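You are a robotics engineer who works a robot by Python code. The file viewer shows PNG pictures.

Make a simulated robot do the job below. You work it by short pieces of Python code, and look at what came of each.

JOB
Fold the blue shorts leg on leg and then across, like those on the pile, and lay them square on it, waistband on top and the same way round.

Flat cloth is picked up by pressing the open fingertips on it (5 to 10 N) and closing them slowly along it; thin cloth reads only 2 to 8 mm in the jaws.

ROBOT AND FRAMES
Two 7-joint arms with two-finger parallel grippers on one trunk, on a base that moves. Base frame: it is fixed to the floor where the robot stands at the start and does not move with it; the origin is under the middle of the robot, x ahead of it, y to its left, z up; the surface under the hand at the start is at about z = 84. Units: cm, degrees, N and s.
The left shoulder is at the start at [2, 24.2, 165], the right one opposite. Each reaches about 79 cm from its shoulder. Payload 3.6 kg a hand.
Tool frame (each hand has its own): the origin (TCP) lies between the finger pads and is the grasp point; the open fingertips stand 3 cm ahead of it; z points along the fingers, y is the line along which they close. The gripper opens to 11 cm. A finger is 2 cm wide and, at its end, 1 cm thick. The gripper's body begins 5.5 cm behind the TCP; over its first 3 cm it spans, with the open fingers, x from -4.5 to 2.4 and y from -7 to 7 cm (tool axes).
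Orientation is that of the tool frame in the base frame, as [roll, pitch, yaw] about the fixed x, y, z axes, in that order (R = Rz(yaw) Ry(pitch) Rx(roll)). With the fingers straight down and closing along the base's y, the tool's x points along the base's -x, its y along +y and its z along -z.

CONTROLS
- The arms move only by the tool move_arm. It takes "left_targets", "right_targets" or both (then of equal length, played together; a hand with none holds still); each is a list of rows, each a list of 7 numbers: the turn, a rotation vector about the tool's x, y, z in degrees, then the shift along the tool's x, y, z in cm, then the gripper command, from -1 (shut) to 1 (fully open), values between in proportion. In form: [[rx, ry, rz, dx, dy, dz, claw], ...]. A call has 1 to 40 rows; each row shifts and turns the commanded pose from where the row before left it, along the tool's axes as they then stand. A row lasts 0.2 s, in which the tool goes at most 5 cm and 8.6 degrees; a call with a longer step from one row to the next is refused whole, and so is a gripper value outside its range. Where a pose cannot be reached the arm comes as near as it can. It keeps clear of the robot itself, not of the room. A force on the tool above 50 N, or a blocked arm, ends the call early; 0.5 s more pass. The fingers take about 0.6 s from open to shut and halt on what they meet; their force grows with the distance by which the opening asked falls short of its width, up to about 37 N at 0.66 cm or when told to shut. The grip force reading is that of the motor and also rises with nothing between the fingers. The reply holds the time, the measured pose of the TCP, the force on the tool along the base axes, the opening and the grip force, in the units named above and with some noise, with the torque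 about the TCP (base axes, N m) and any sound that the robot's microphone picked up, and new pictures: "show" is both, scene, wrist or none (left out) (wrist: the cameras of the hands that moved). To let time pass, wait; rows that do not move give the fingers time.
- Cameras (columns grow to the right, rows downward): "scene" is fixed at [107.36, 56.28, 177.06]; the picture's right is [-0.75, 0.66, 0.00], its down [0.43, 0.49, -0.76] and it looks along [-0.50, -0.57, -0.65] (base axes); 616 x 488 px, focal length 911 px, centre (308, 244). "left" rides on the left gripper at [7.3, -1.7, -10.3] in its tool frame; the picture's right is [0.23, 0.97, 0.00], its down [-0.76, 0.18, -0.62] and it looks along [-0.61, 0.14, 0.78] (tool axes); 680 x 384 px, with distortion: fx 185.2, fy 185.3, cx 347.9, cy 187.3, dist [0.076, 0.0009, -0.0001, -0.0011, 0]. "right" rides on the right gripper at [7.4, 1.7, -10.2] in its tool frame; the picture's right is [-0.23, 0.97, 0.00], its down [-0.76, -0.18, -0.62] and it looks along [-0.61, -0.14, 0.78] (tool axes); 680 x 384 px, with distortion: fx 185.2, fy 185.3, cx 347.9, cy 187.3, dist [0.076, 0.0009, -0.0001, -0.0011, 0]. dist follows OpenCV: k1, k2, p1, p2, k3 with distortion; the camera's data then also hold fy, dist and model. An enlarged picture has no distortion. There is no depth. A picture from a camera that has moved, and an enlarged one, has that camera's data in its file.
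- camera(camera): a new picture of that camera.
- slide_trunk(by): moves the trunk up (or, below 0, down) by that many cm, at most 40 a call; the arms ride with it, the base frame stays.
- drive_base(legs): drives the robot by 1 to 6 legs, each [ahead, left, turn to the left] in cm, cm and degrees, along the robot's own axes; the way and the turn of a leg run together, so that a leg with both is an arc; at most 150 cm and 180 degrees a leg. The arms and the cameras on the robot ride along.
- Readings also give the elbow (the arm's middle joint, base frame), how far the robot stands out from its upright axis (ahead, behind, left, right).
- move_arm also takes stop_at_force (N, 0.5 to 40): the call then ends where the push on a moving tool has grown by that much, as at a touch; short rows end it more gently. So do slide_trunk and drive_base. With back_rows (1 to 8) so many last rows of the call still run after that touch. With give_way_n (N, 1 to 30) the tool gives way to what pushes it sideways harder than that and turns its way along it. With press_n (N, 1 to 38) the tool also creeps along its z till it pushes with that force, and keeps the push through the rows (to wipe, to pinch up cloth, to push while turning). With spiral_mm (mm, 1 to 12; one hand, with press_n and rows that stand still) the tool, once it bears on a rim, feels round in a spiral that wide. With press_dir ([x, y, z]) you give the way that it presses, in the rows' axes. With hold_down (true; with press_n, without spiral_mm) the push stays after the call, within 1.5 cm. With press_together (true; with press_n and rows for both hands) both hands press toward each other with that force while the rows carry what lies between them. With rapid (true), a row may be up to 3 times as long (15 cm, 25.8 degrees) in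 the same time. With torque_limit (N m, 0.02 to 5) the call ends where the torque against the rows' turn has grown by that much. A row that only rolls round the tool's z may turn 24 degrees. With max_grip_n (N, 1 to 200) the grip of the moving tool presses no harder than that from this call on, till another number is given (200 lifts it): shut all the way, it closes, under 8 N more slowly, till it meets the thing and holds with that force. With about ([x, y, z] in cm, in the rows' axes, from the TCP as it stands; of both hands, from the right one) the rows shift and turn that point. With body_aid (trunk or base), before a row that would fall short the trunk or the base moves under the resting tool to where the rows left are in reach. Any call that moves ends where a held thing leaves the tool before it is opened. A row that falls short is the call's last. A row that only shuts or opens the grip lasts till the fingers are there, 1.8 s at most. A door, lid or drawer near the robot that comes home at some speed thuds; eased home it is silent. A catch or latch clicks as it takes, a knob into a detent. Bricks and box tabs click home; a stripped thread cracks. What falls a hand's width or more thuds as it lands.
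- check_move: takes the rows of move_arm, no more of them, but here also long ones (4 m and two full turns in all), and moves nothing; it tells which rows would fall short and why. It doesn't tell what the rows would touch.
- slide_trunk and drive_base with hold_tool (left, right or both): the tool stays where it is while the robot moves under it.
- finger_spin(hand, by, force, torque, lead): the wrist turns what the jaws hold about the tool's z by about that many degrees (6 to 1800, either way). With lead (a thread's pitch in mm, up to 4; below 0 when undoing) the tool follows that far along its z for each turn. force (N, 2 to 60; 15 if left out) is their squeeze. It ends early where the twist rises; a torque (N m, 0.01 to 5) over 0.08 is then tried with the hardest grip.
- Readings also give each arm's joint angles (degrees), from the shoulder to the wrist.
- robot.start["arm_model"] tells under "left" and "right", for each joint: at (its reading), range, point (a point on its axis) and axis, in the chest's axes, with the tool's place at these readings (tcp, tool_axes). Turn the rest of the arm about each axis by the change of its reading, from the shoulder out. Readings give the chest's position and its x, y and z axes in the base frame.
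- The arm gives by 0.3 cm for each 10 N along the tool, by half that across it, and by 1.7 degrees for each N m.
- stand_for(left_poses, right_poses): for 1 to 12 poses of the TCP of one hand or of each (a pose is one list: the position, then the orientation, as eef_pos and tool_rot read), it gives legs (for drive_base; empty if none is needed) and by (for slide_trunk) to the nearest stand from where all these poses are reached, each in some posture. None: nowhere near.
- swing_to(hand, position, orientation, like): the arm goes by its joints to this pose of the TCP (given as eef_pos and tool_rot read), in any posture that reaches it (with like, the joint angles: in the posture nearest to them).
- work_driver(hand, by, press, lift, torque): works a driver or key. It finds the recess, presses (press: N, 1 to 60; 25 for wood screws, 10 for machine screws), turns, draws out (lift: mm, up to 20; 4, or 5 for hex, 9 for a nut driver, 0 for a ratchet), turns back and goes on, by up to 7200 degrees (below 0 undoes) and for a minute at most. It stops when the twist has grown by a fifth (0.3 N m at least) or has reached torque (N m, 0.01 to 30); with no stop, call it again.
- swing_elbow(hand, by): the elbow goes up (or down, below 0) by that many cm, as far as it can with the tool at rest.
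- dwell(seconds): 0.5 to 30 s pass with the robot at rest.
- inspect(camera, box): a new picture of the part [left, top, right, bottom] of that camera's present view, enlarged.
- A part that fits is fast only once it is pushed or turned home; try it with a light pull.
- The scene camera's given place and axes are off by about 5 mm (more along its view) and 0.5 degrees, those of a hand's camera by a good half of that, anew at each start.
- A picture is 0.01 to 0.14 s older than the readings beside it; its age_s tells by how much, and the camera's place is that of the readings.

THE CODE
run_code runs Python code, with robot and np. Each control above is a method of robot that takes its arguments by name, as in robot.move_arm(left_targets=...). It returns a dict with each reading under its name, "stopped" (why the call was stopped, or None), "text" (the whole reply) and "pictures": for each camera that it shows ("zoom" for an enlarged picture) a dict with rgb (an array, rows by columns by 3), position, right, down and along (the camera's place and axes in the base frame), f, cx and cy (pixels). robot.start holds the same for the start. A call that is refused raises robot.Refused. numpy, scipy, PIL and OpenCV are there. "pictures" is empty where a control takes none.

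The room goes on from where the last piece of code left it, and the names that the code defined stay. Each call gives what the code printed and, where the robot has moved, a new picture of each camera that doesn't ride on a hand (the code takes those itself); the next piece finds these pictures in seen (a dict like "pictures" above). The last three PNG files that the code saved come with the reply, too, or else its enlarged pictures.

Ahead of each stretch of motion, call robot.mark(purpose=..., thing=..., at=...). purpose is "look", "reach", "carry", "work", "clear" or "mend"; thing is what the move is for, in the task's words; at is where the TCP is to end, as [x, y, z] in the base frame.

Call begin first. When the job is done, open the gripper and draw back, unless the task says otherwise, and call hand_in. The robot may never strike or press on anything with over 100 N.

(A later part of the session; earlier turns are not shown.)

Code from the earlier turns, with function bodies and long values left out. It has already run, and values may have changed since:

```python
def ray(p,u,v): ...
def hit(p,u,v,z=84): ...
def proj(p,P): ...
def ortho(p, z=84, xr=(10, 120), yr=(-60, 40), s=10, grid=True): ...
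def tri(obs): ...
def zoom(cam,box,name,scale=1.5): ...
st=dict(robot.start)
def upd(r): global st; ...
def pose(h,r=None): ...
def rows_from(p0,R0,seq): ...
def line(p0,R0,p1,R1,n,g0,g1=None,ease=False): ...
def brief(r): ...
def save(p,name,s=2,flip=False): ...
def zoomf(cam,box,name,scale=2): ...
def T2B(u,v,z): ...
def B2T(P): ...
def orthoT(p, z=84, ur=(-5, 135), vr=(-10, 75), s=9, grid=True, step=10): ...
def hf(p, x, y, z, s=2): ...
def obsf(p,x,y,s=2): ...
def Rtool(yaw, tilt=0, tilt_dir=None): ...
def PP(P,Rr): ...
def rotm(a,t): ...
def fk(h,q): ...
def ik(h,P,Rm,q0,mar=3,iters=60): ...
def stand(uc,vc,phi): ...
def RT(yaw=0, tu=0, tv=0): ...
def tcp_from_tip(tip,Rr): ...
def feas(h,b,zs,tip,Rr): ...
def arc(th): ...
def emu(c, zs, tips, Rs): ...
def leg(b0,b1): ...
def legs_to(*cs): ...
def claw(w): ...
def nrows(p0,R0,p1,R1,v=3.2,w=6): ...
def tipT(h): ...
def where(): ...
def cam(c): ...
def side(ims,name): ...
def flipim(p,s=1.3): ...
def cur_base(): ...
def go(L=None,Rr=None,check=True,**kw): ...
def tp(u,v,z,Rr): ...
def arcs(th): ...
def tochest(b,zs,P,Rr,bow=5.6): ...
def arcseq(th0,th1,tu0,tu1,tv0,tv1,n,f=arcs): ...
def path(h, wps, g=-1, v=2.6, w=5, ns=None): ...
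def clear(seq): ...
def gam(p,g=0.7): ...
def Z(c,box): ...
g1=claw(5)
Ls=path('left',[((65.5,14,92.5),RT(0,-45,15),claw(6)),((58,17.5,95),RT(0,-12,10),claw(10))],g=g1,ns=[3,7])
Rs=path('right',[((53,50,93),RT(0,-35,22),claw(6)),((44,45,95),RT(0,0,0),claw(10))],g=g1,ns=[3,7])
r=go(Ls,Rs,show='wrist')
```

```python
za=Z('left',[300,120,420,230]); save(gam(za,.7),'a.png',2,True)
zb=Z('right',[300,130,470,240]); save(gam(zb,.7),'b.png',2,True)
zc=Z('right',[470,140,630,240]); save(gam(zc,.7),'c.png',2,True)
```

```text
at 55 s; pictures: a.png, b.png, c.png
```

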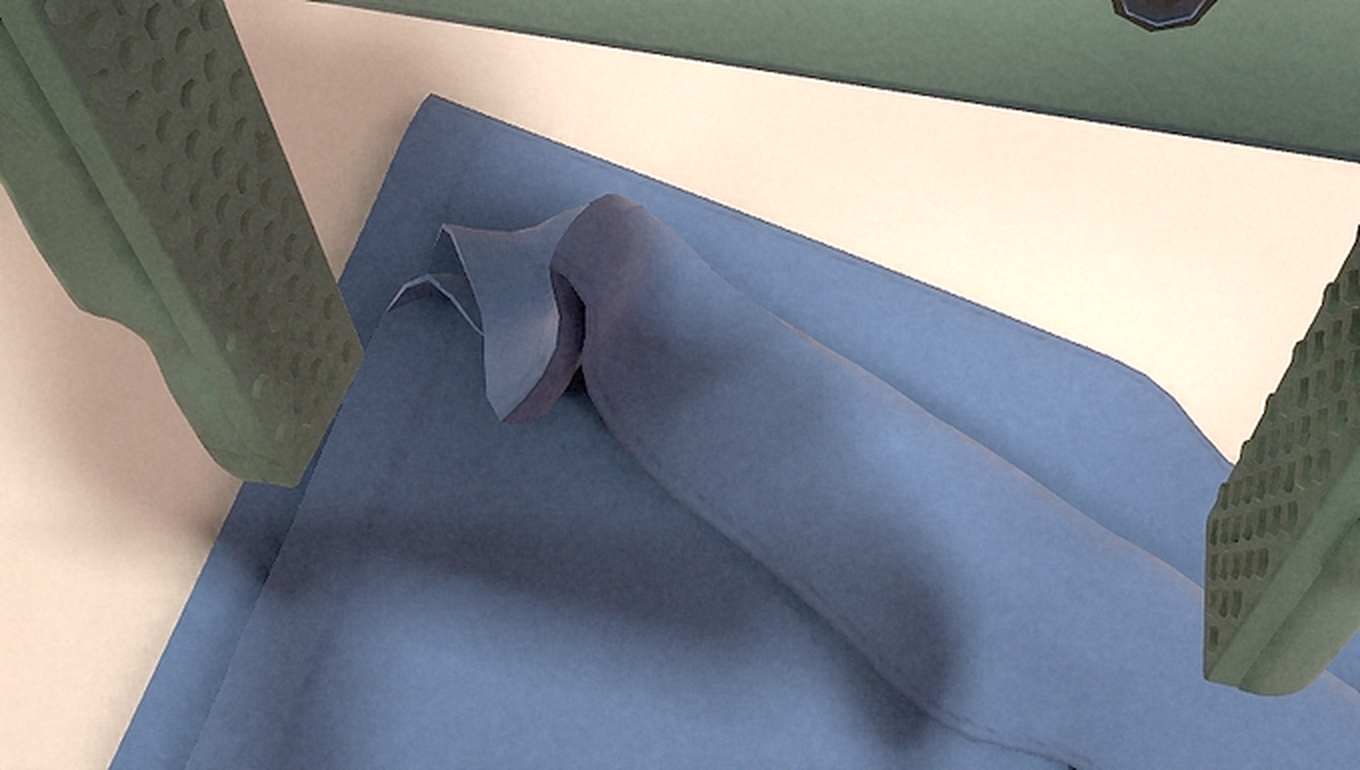

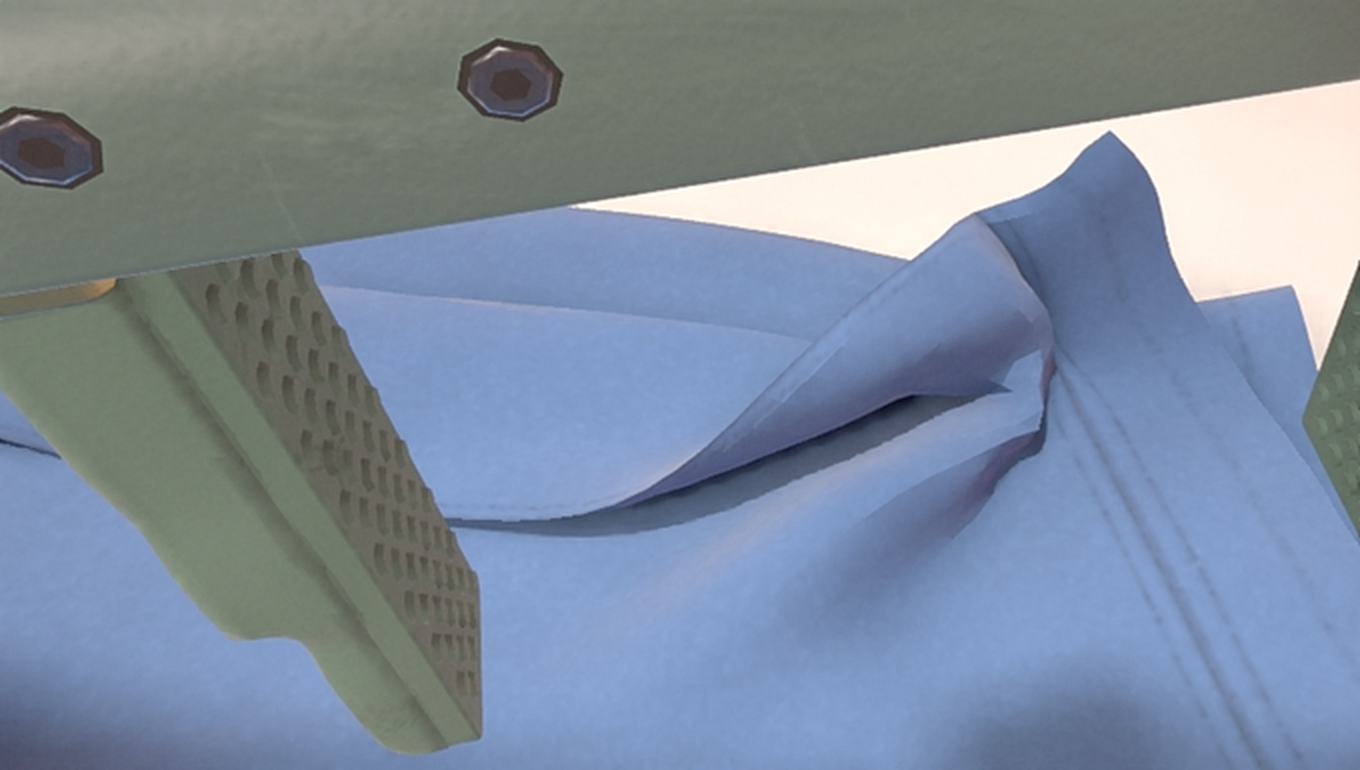

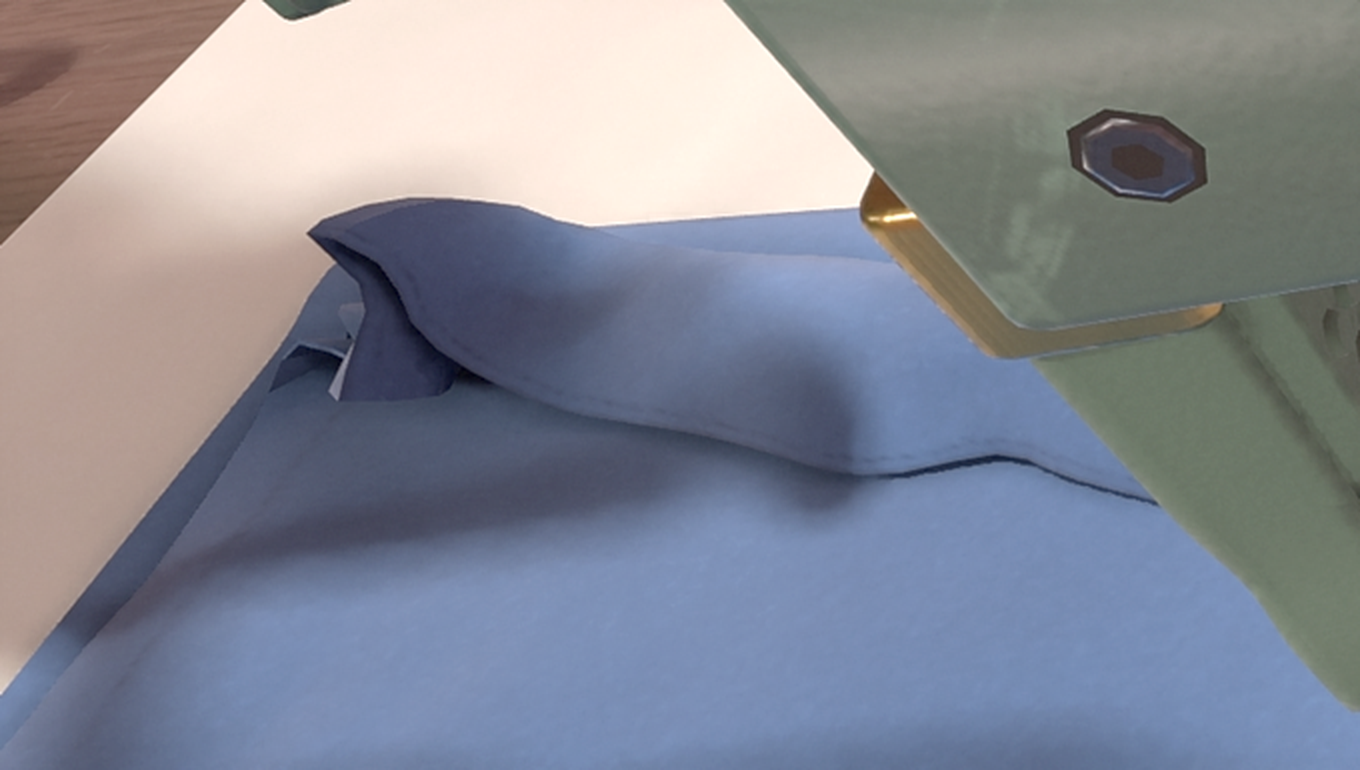

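```python
Rc=RT(-21,0,0)
Rs=path('right',[((49.0,36,88.5),Rc),((49.0,36,85.9),Rc)],g=claw(10),ns=[5,2])
Ls=path('left',[((60,15,95),RT(0,-12,10))],g=claw(10),ns=[7])
robot.mark(purpose='mend',thing='blue shorts: curled side edge',at=Rs[-1][0].tolist())
r=go(None,Rs)
if r:
    where()
    r=go(None,[(*pose('right'),claw(10))]*5,press_n=2,show='wrist'); brief(r); where(); print(r.get('right_mean force'))
    save(gam(r['pictures']['right'],.85),'r.png',2,True); save(gam(cam('left'),.85),'l.png',2,True)
```

```text
NOT MOVED: right hand would fall short: row 4, 5 (row 4: the arm would meet the robot's body; short by 0.8 cm and 1.0 degrees; another posture of the arm reaches the last pose; with body_aid the robot looks for a place from which the rows are in reach)
at 55 s; pictures: scene
```

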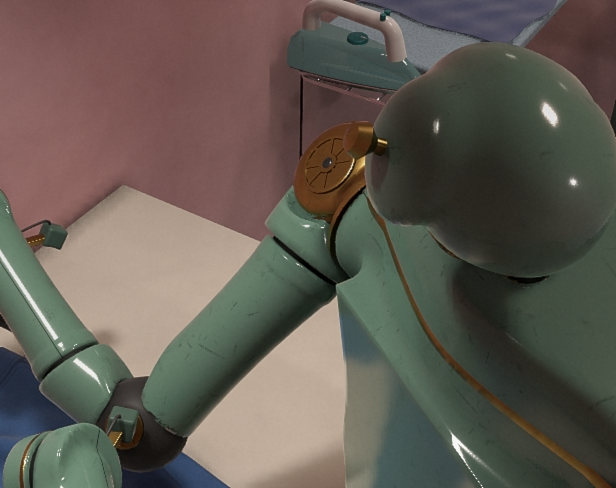

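```python
def ikb(h,P,Rr,q0):
    ax=np.array(st['chest axes']); c=np.array(st['chest position'])
    q,e,el=ik(h,ax@(np.array(P)-c),ax@Rr.as_matrix(),q0); return q,round(e,2),B2T(c+ax.T@el)
for Rr_,nm in [(RT(-21,0,0),'vert'),(RT(-21,20,8),'fwd')]:
  for q0 in ([30,30,-20,90,70,-120,30],[40,45,-40,90,80,-100,40]):
    print(nm,ikb('right',tp(49,36,92,Rr_),Rr_,q0))
for wps in ([((48,39,91),RT(-21,20,20)),((49,36,86),RT(-21,20,8))],[((48,42,88),RT(-21,10,20)),((49,36,86),RT(-21,0,0))]):
    Rs=path('right',wps,g=claw(10)); print(robot.check_move(right_targets=rows_from(*pose('right'),Rs))['text'])
```

```text
vert (array([  20.31,   47.57,  -10.87,  114.8 ,  113.3 , -146.91,   74.7 ]), np.float64(0.01), array([ 22.06,  31.  , 104.7 ]))
vert (array([  34.71,   65.52,  -37.26,  114.81,  106.48, -115.  ,   63.87]), np.float64(0.01), array([ 20.08,  35.68, 113.16]))
fwd (array([  -2.15,   43.73,    8.44,  127.86,   84.11, -114.38,   46.93]), np.float64(0.0), array([ 15.46,  25.8 , 102.29]))
fwd (array([  8.8 ,  80.9 , -24.3 , 127.85,  77.65, -72.2 ,  54.16]), np.float64(0.01), array([ 13.34,  34.84, 118.77]))
right hand would fall short: row 5 (row 5: the arm would meet the robot's body; short by 0.6 cm and 2.0 degrees; another posture of the arm reaches the last pose; with body_aid the robot looks for a place from which the rows are in reach)
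right hand would fall short: row 6 (row 6: the arm would meet the robot's body; short by 1.2 cm and 4.0 degrees; another posture of the arm reaches the last pose; with body_aid the robot looks for a place from which the rows are in reach)
at 55 s; pictures: scene
```

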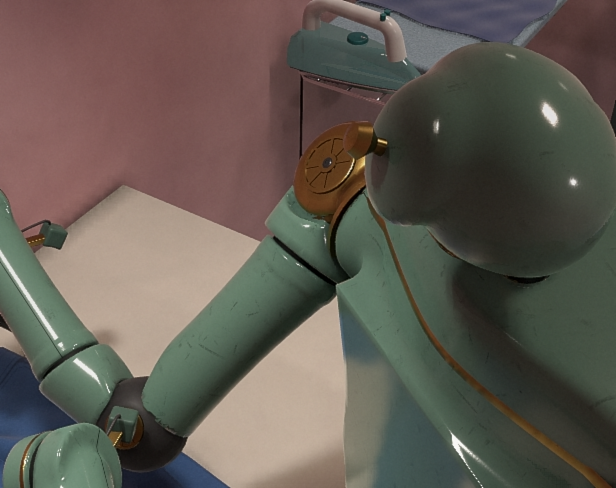

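```python
def fkT(h,q):
    ax=np.array(st['chest axes']); c=np.array(st['chest position']); p,Rm,pts,_=fk(h,q)
    return B2T(c+ax.T@(p+3*Rm[:,2])),B2T(c+ax.T@pts[3])
Rc=RT(-21,0,0); Pt=tp(49,36,91,Rc)
q1,e,el=ikb('right',Pt,Rc,[30,55,-28,114,108,-125,67]); q0=np.array(st['right_joint angles'])
zs_=[]
for t in np.linspace(0,1,9):
    a,b=fkT('right',q0+(q1-q0)*t); zs_.append((a[2],b[2])); print(a,b)
if min(z[0] for z in zs_)>88.5 and min(z[1] for z in zs_)>93:
    robot.mark(purpose='mend',thing='blue shorts: curled side edge',at=Pt.tolist())
    r=upd(robot.swing_to(hand='right',position=Pt.tolist(),orientation=Rc.as_euler('xyz',degrees=True).tolist(),like=q1.tolist())); brief(r); where()
    save(gam(cam('right'),.85),'r.png',2,True); save(gam(cam('left'),.85),'l.png',2,True)
```

```text
[43.93 44.99 94.98] [ 49.42  18.97 105.52]
[44.45 51.15 99.97] [ 46.27  22.06 104.3 ]
[ 46.35  54.83 105.01] [ 42.77  24.79 103.52]
[ 49.55  55.88 108.64] [ 39.02  27.15 103.21]
[ 53.25  54.54 109.65] [ 35.15  29.15 103.4 ]
[ 56.18  51.32 107.59] [ 31.24  30.82 104.13]
[ 56.97  46.82 102.88] [ 27.41  32.17 105.39]
[54.63 41.58 96.77] [ 23.74  33.22 107.2 ]
[49. 36. 91.] [ 20.34  33.99 109.55]
t 58.0 stopped None
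left [90.58, 7.94, 97.92] [-170.1, -12.1, -164.5] F [-0.4, 0.2, -0.2] gap 10.03 gf 0.2 elb [98.98, 40.49, 118.79] q [84.6, -5.4, -94.0, 84.1, 108.9, -84.5, 146.8]
right [86.65, -13.02, 93.98] [-179.9, 0.0, 175.3] F [0.0, 0.0, -0.1] gap 10.06 gf 0.0 elb [58.49, -19.69, 110.71] q [27.8, 61.1, -29.1, 114.1, 104.9, -120.1, 64.3]
base [59.41, 33.03, -16.3] chest [62.97, 31.98, 125.01] [0.9541, -0.2832, -0.0972] [-36.3, 40.0] [44.0, 32.0, 30.0, 58.0]
stand [ 36.01 -15.76] phi 57.1 tips [58.04 17.52 95.03] [48.97 36.02 90.98]
at 58 s; pictures: scene, r.png, l.png
```

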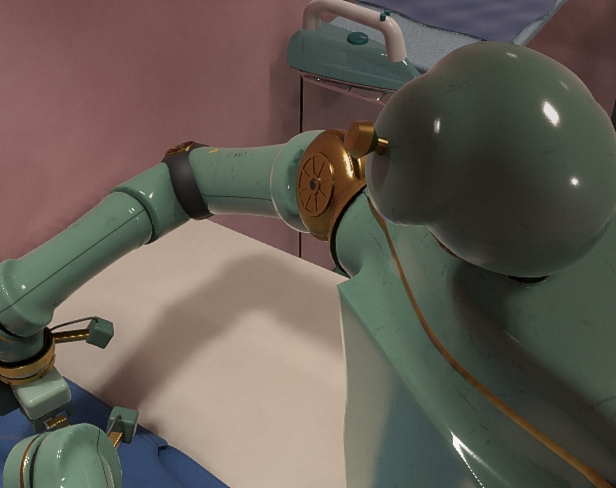

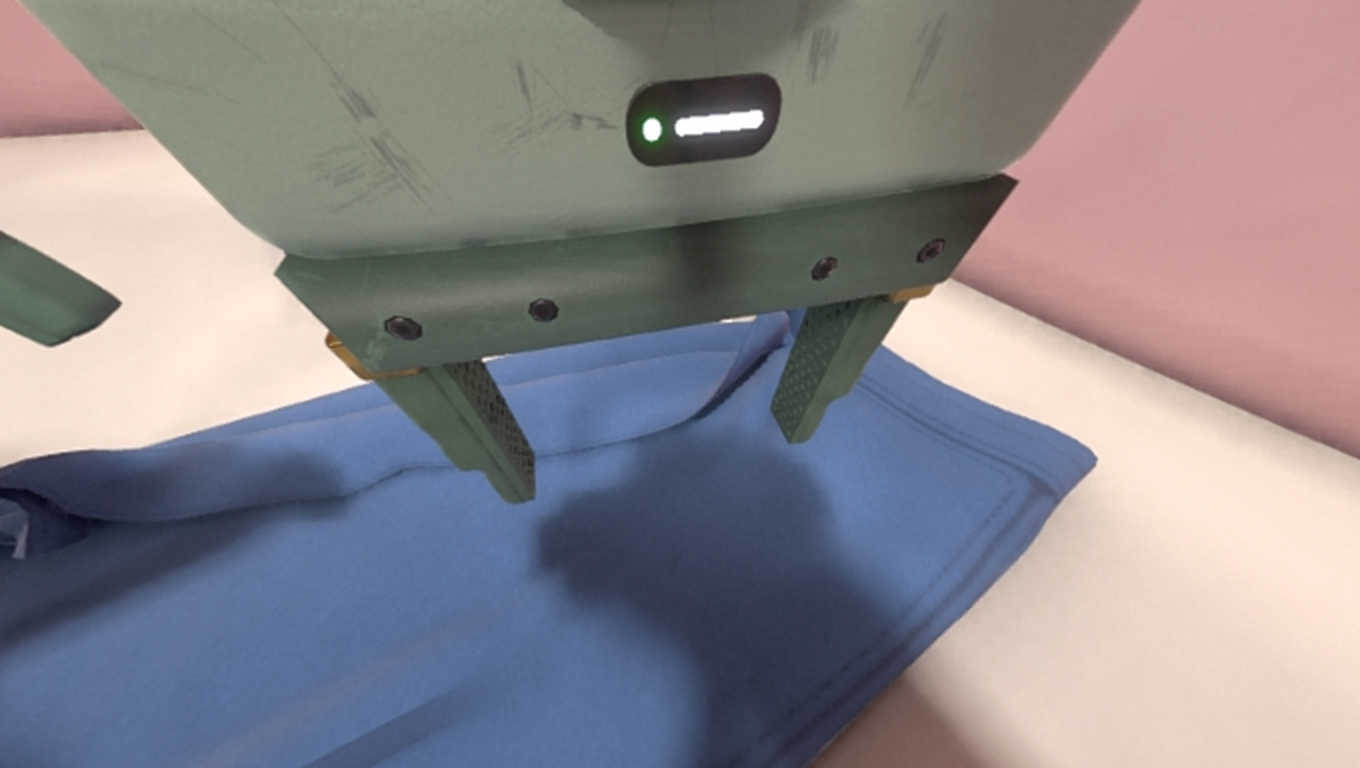

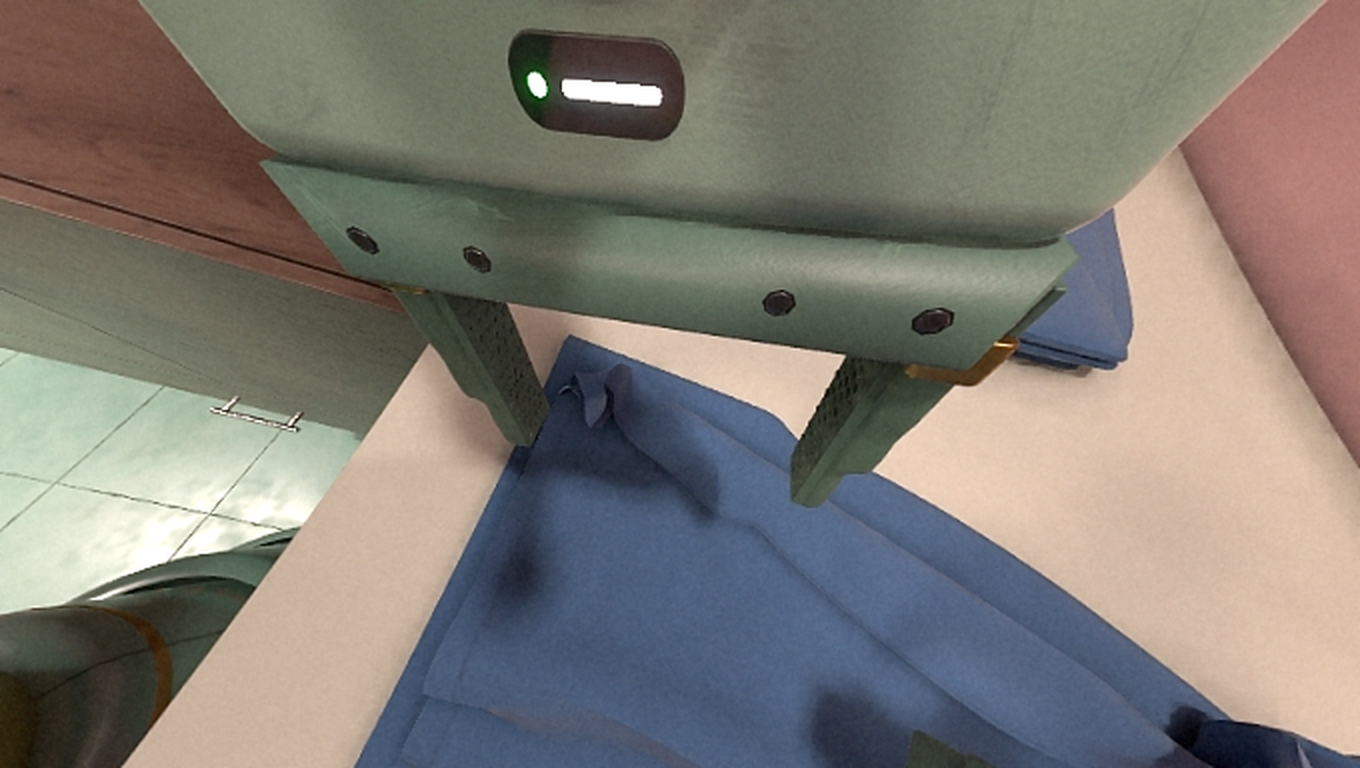

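```python
L5=cam('left'); orthoT(gam(L5,.8),z=84.8,ur=(30,78),vr=(0,50),s=18,step=5).save('o.png')
g=claw(10)
r=go(None,path('right',[((49.2,36,85.8),Rc)],g=g,ns=[3]))
if r:
    r=go(None,[(*pose('right'),g)]*5,press_n=2); where(); print(r['right_contact_force'],r.get('right_mean force'))
    save(gam(cam('right'),.85),'r.png',2,True)
```

```text
stopped None
stopped None
stand [ 35.99 -15.77] phi 57.1 tips [58.   17.51 95.04] [49.2  35.96 85.48]
[0.0, -0.1, -0.2] [0.03, 0.03, -0.06]
at 61 s; pictures: scene, o.png, r.png
```

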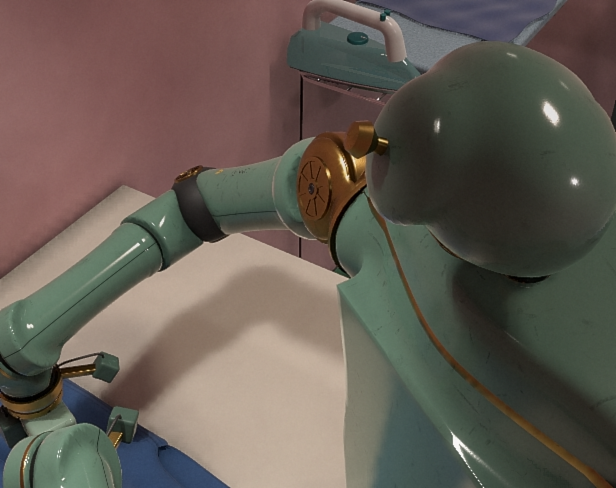

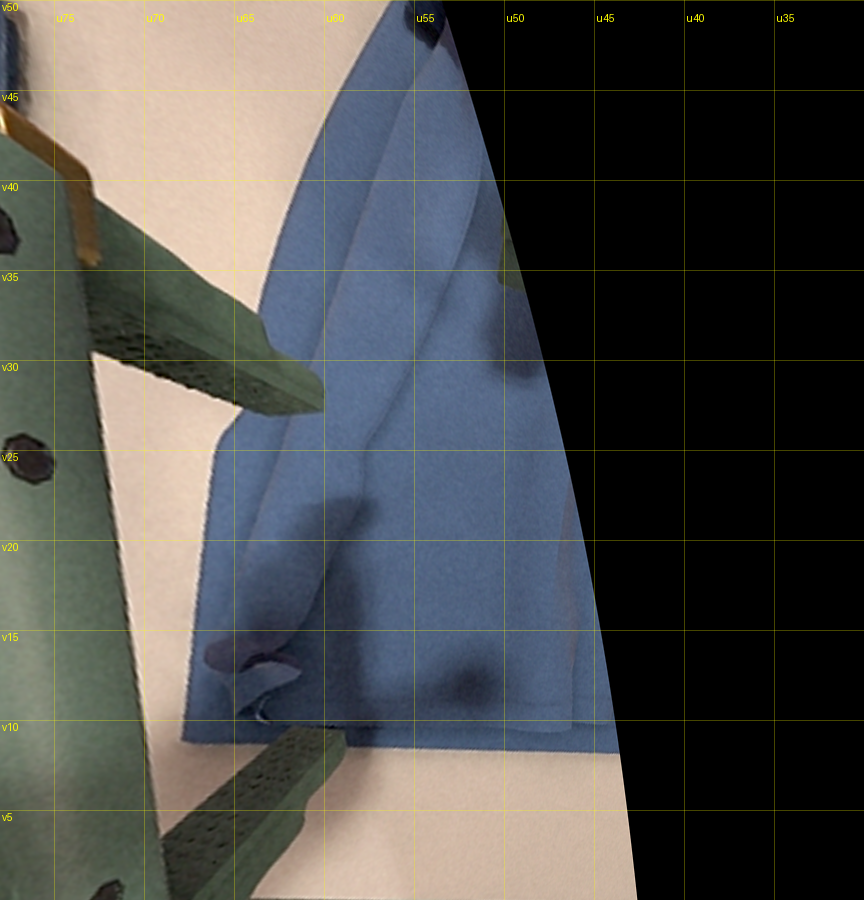

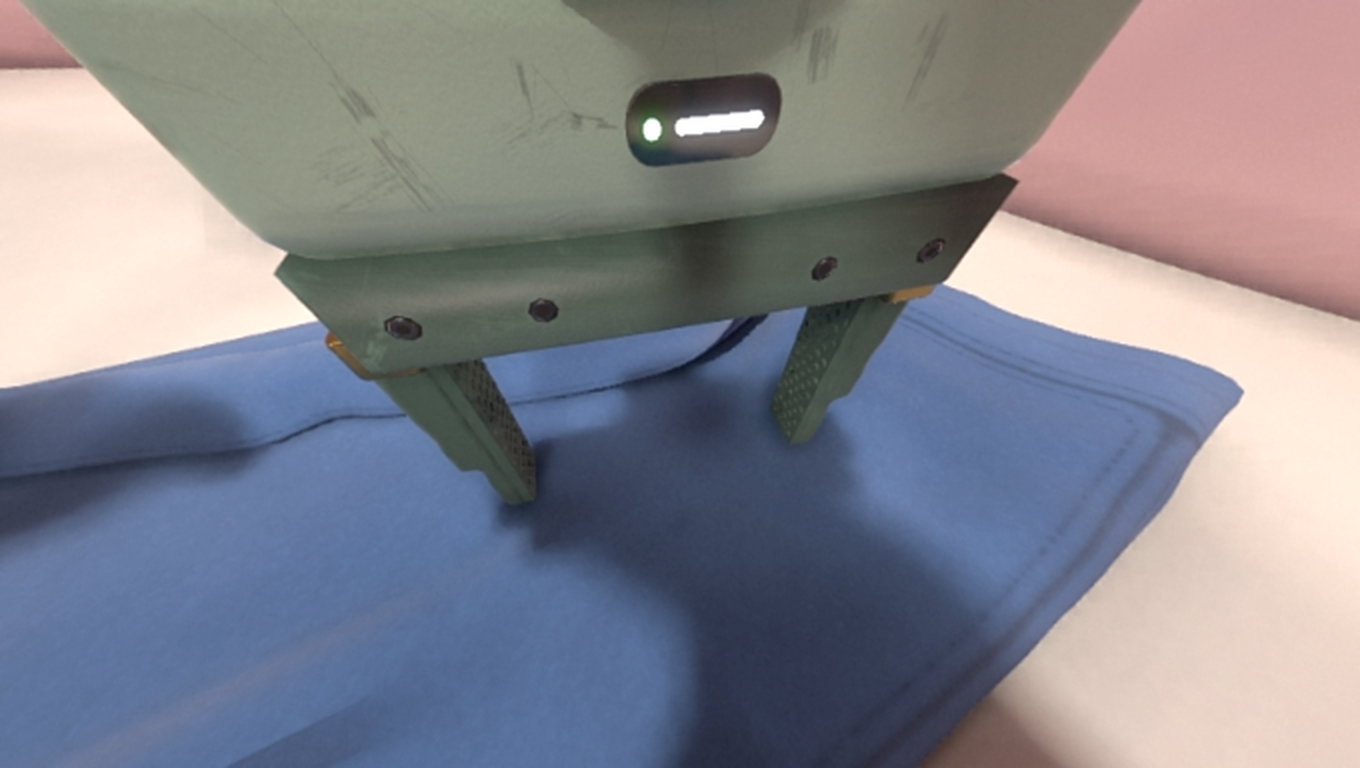

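```python
r=go(None,path('right',[((49.2,36,84.2),Rc)],g=g,ns=[10]),stop_at_force=1.2); where(); print(r['right_contact_force'])
save(gam(cam('right'),.85),'r.png',2,True)
```

```text
stopped stopped in row 7 (right hand): the force on the tool changed by as much as was asked; the commanded pose now lies on the row's line, as far along as the tool got
stand [ 36.   -15.77] phi 57.1 tips [58.   17.5  95.04] [49.2  35.98 84.92]
[0.2, -0.1, 1.1]
at 62 s; pictures: scene, r.png
```

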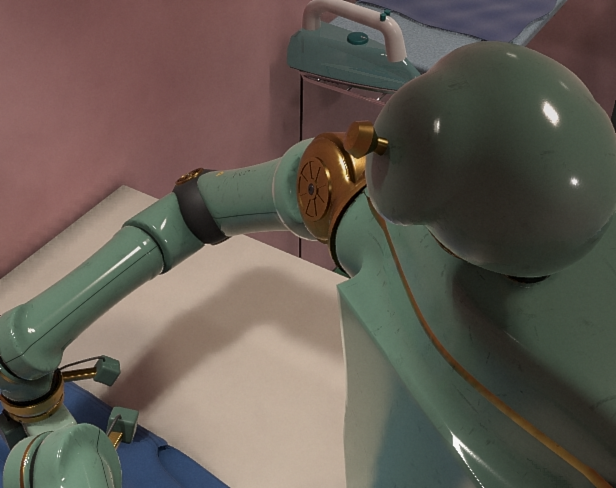

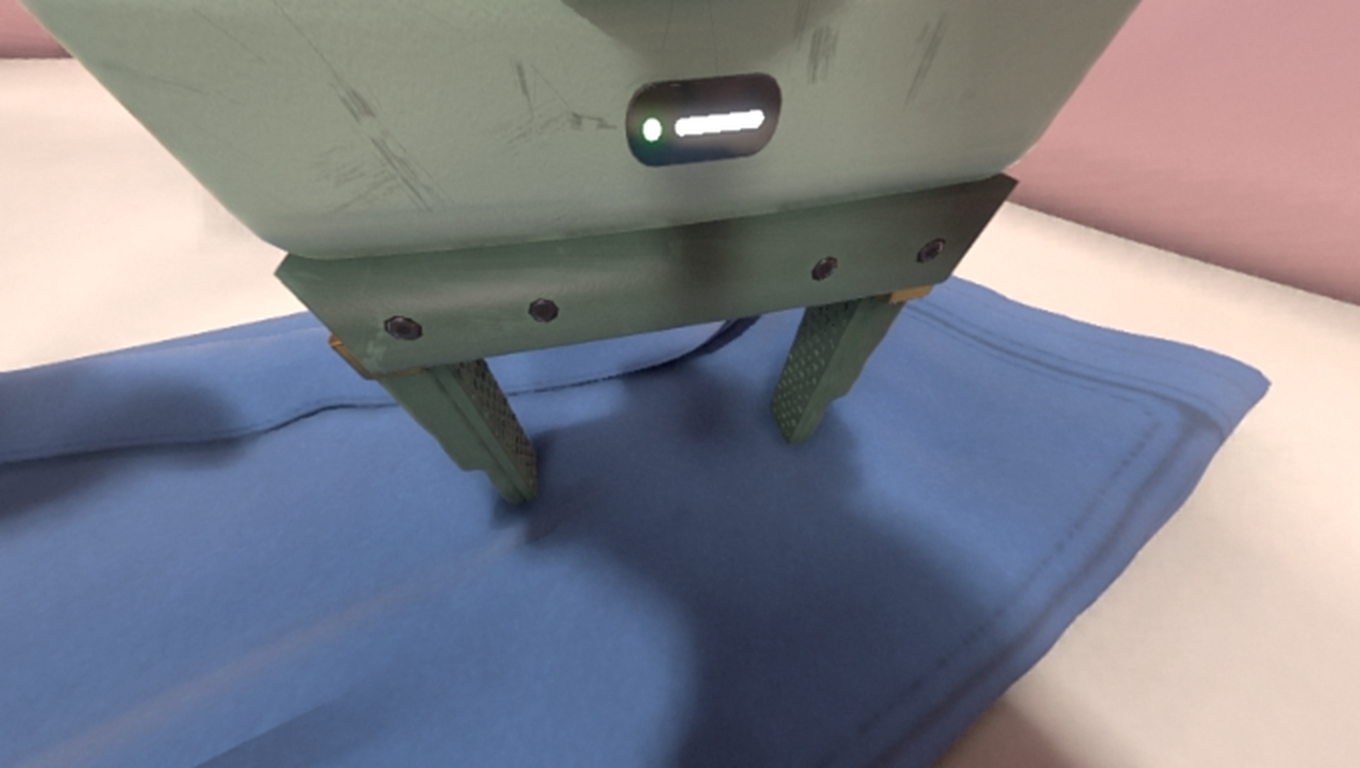

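```python
Rs=path('right',[((49.3,36,85.25),Rc),((57.6,39.2,85.17),Rc)],g=g,ns=[1,9])
robot.mark(purpose='mend',thing='blue shorts: comb the side edge flat',at=Rs[-1][0].tolist())
r=go(None,Rs,show='wrist'); where(); print(r['right_contact_force'])
save(gam(r['pictures']['right'],.85),'r.png',2,True); save(gam(cam('left'),.85),'l.png',2,True)
```

```text
stopped None
stand [ 36.01 -15.76] phi 57.1 tips [58.01 17.51 95.04] [57.65 39.2  85.15]
[-0.4, 0.0, 0.3]
at 65 s; pictures: scene, r.png, l.png
```

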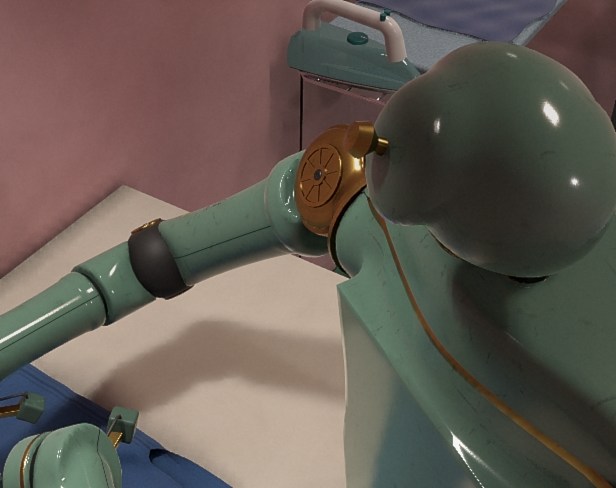

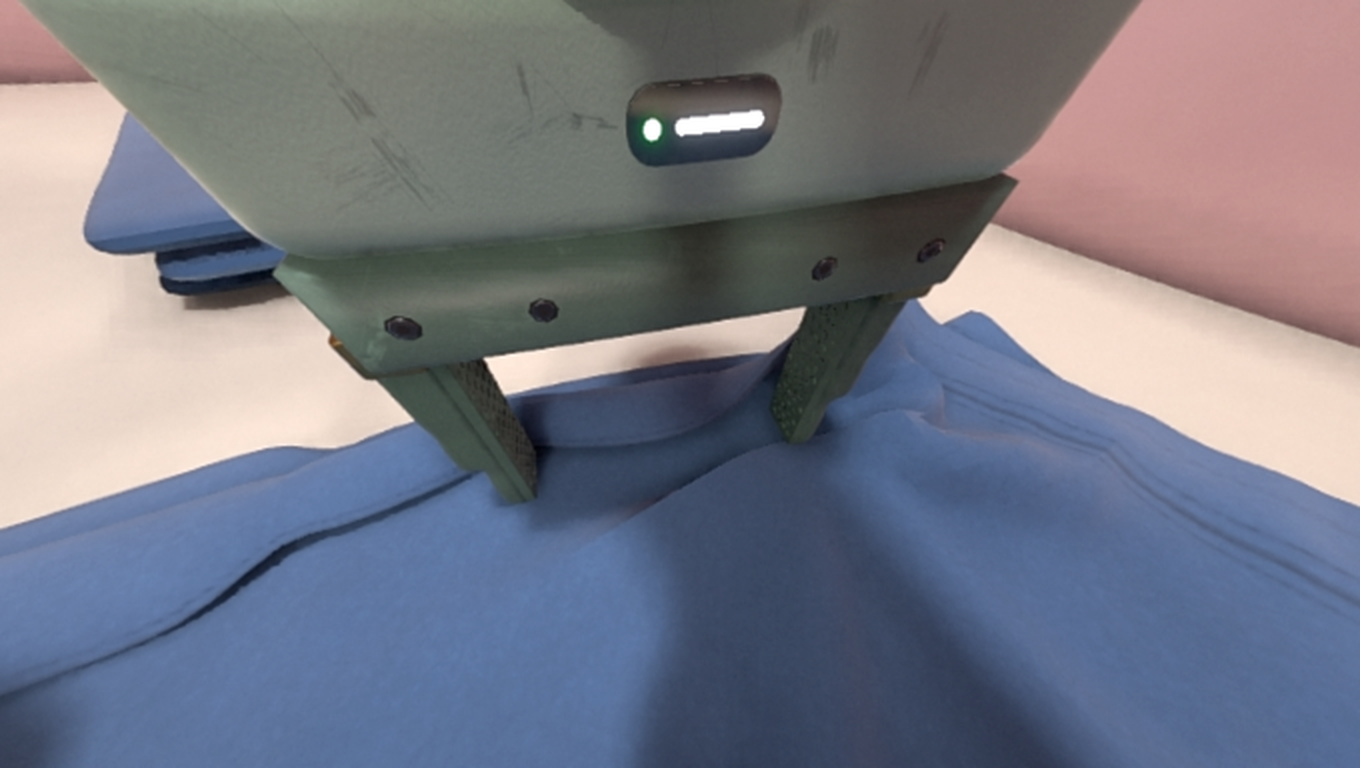

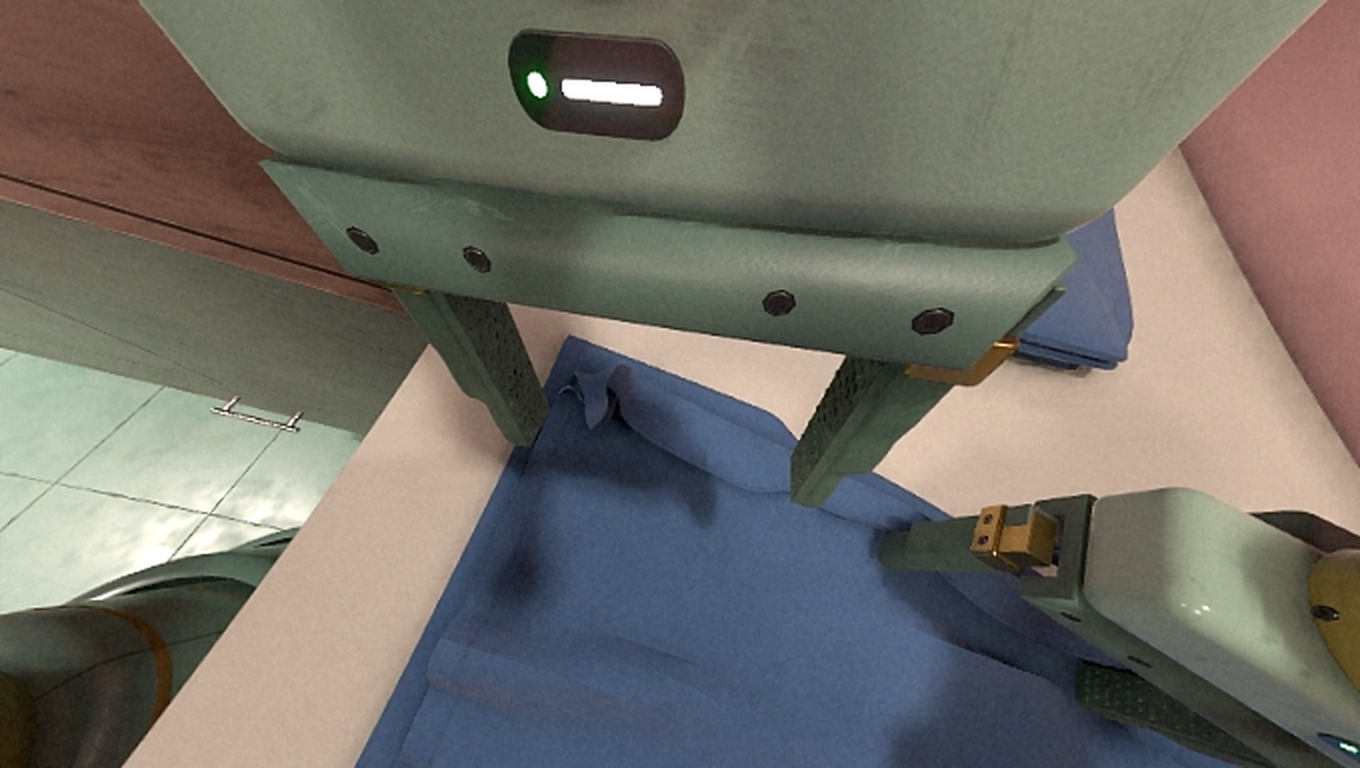

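```python
Rs=path('right',[((59.0,39.7,85.6),Rc),((66.5,42.5,85.7),Rc),((68,43,90),Rc)],g=g,ns=[2,7,3])
robot.mark(purpose='mend',thing='blue shorts: comb the side edge flat',at=Rs[-1][0].tolist())
r=go(None,Rs,show='wrist'); where(); print(r['right_contact_force'])
R6=r['pictures']['right'];L6=cam('left')
save(gam(R6,.85),'r.png',2,True); save(gam(L6,.85),'l.png',2,True)
side([orthoT(gam(p,.85),z=84.8,ur=(30,78),vr=(0,65),s=14,step=5) for p in(L6,R6,cam('scene'))],'o.png')
```

```text
stopped None
stand [ 36.   -15.77] phi 57.1 tips [58.01 17.51 95.03] [67.94 43.   90.  ]
[0.3, 0.0, 0.2]
at 68 s; pictures: scene, r.png, l.png
```

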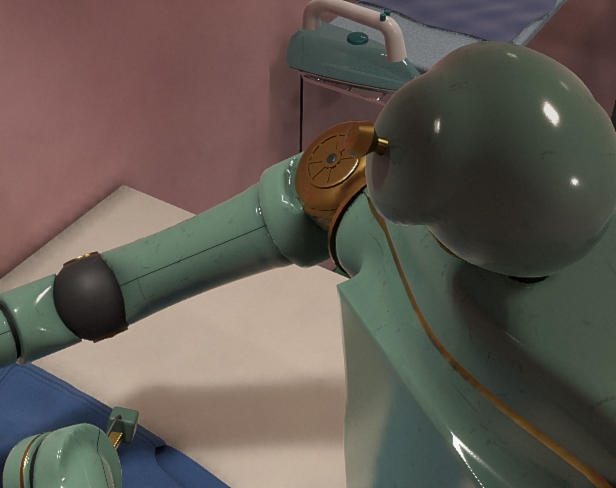

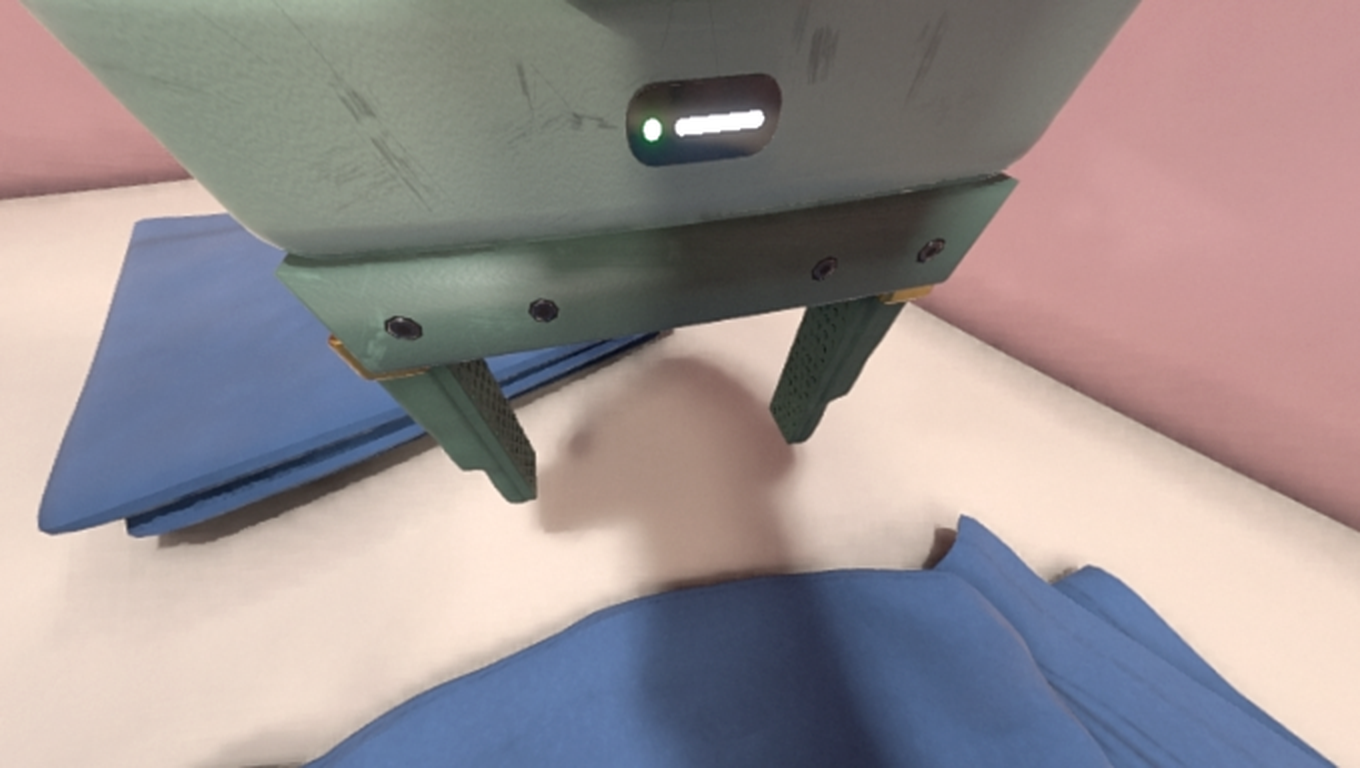

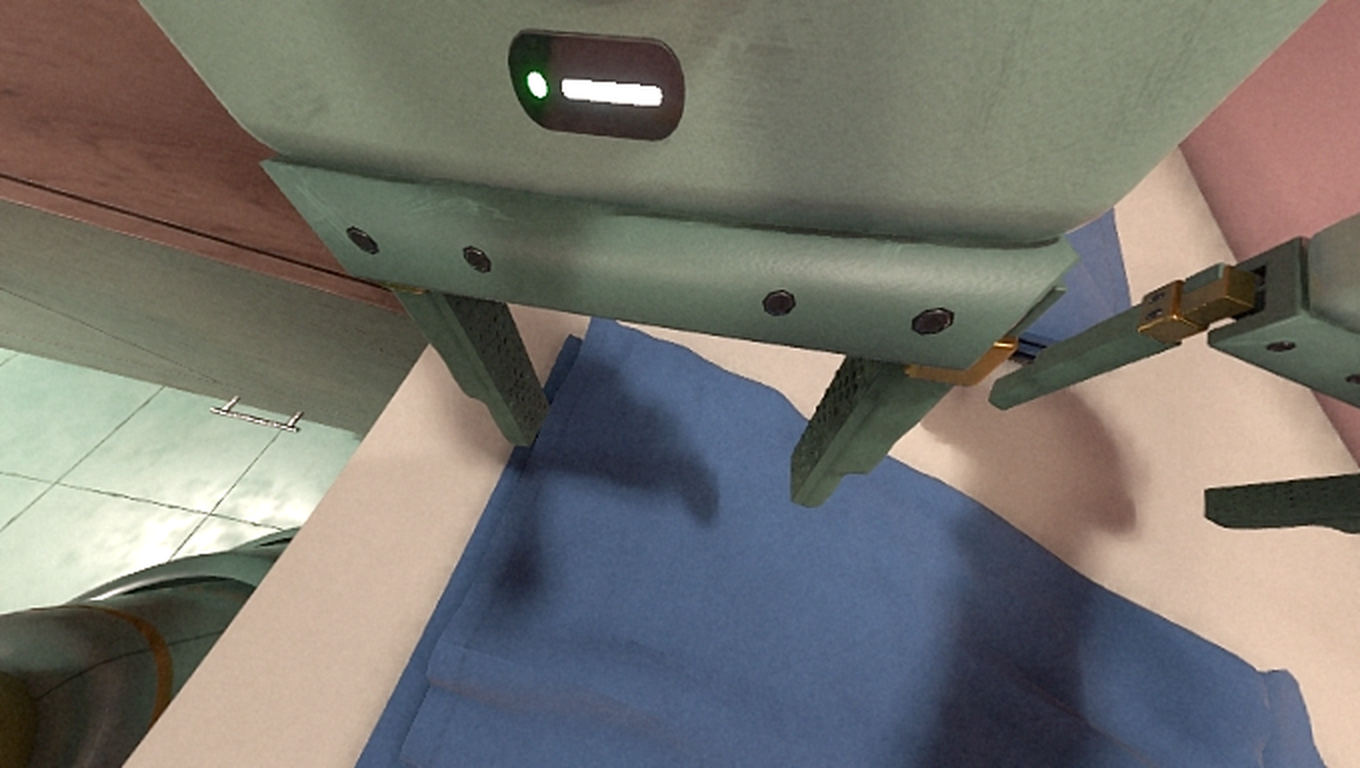

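View /workdir/runs/start0/o.png

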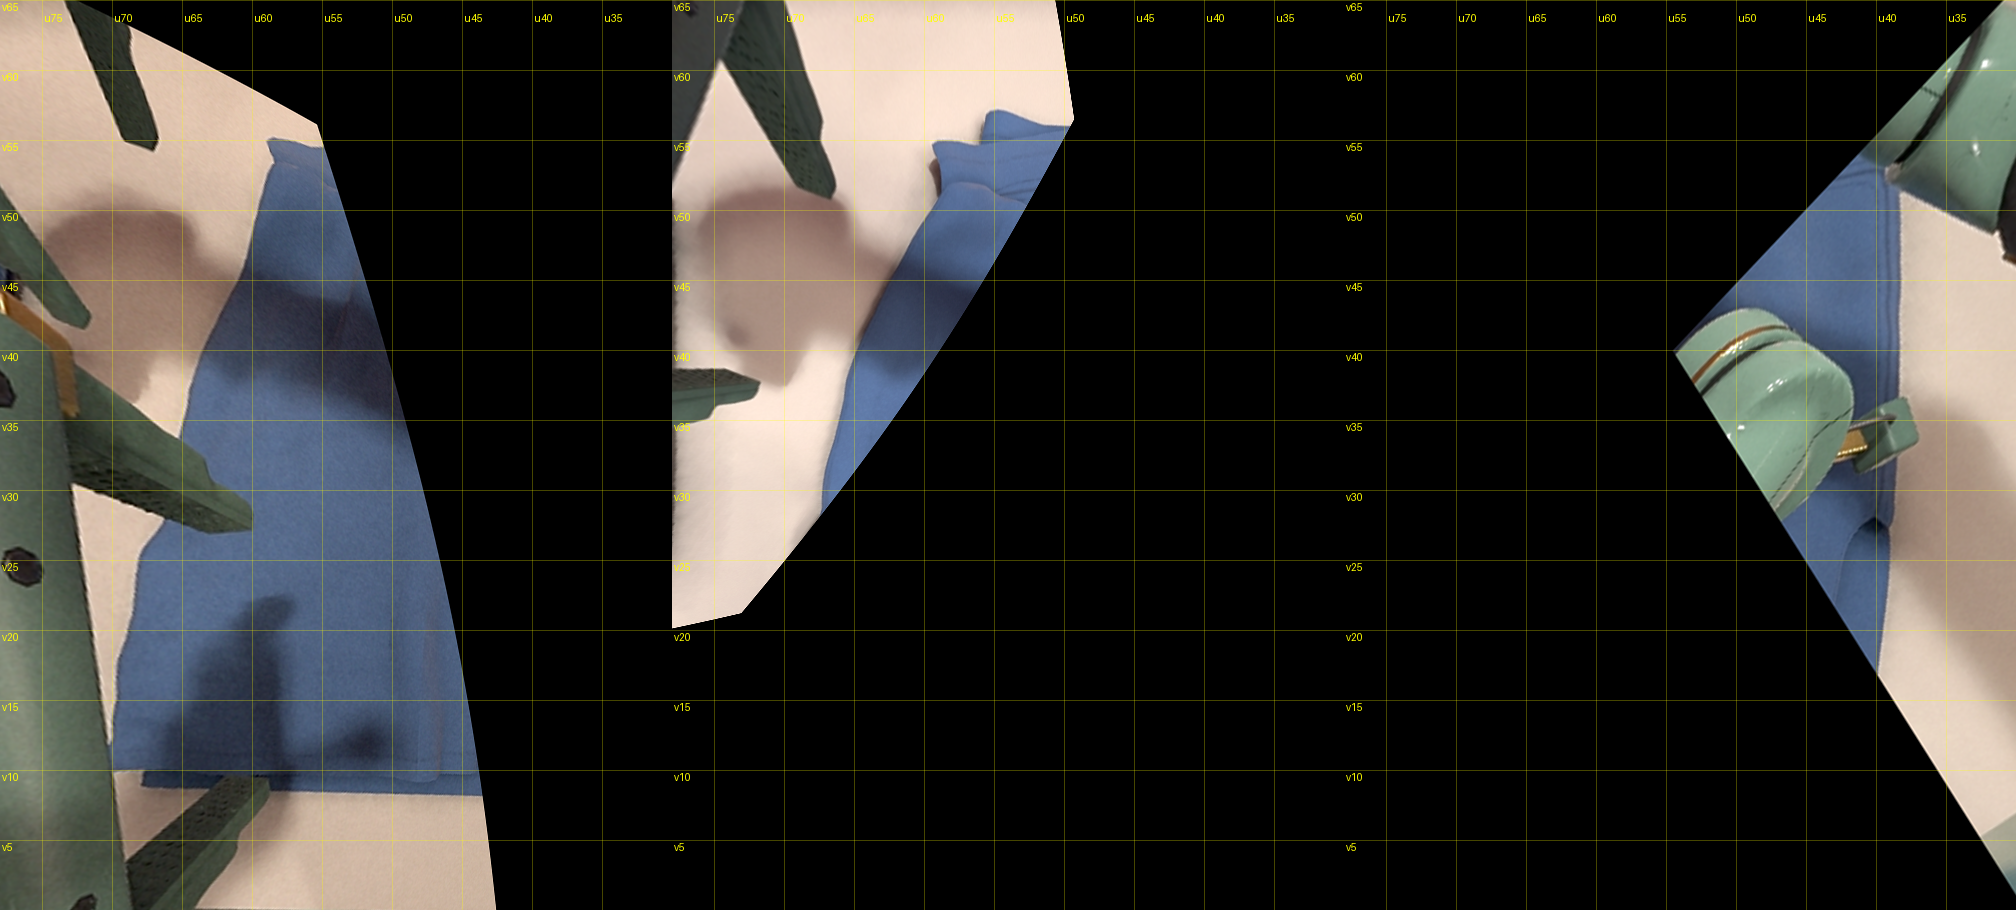

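```python
Rs=path('right',[((60,40,95),RT(-14)),((45,34,96),RT(0))],g=g,ns=[3,6])
Ls=path('left',[((64,9,100),RT(0,-12,22))],g=g,ns=[9])
robot.mark(purpose='mend',thing='blue shorts: upper leg overhangs',at=tp(45,34,84.9,RT()).tolist())
r=go(Ls,Rs,show='wrist')
if r:
    brief(r); where(); L7,R7=r['pictures']['left'],r['pictures']['right']
    save(gam(L7,.85),'l7.png',2,True); save(gam(R7,.85),'r7.png',2,True)
    side([orthoT(gam(p,.85),z=84.8,ur=(30,78),vr=(0,65),s=14,step=5) for p in(L7,R7)],'o7.png')
```

```text
stopped None
t 70.2 stopped None
left [93.69, 18.34, 102.68] [-158.1, -11.3, -165.9] F [-1.1, 1.1, -0.2] gap 10.03 gf 0.1 elb [102.7, 54.12, 120.2] q [86.7, 20.7, -90.1, 114.8, 99.4, -78.4, 149.9]
right [82.31, -12.05, 98.98] [-179.7, 0.3, -164.0] F [-0.2, 0.1, 0.0] gap 9.95 gf 0.0 elb [54.92, -21.3, 115.1] q [20.8, 71.5, -19.9, 126.6, 114.1, -120.2, 49.5]
base [59.42, 33.03, -16.3] chest [63.0, 31.96, 124.99] [0.9541, -0.2831, -0.0975] [-36.3, 40.0] [43.0, 32.0, 38.0, 61.0]
stand [ 36.02 -15.75] phi 57.1 tips [63.99  9.01 99.95] [45.1  33.87 95.98]
at 70 s; pictures: scene, l7.png, r7.png, o7.png
```

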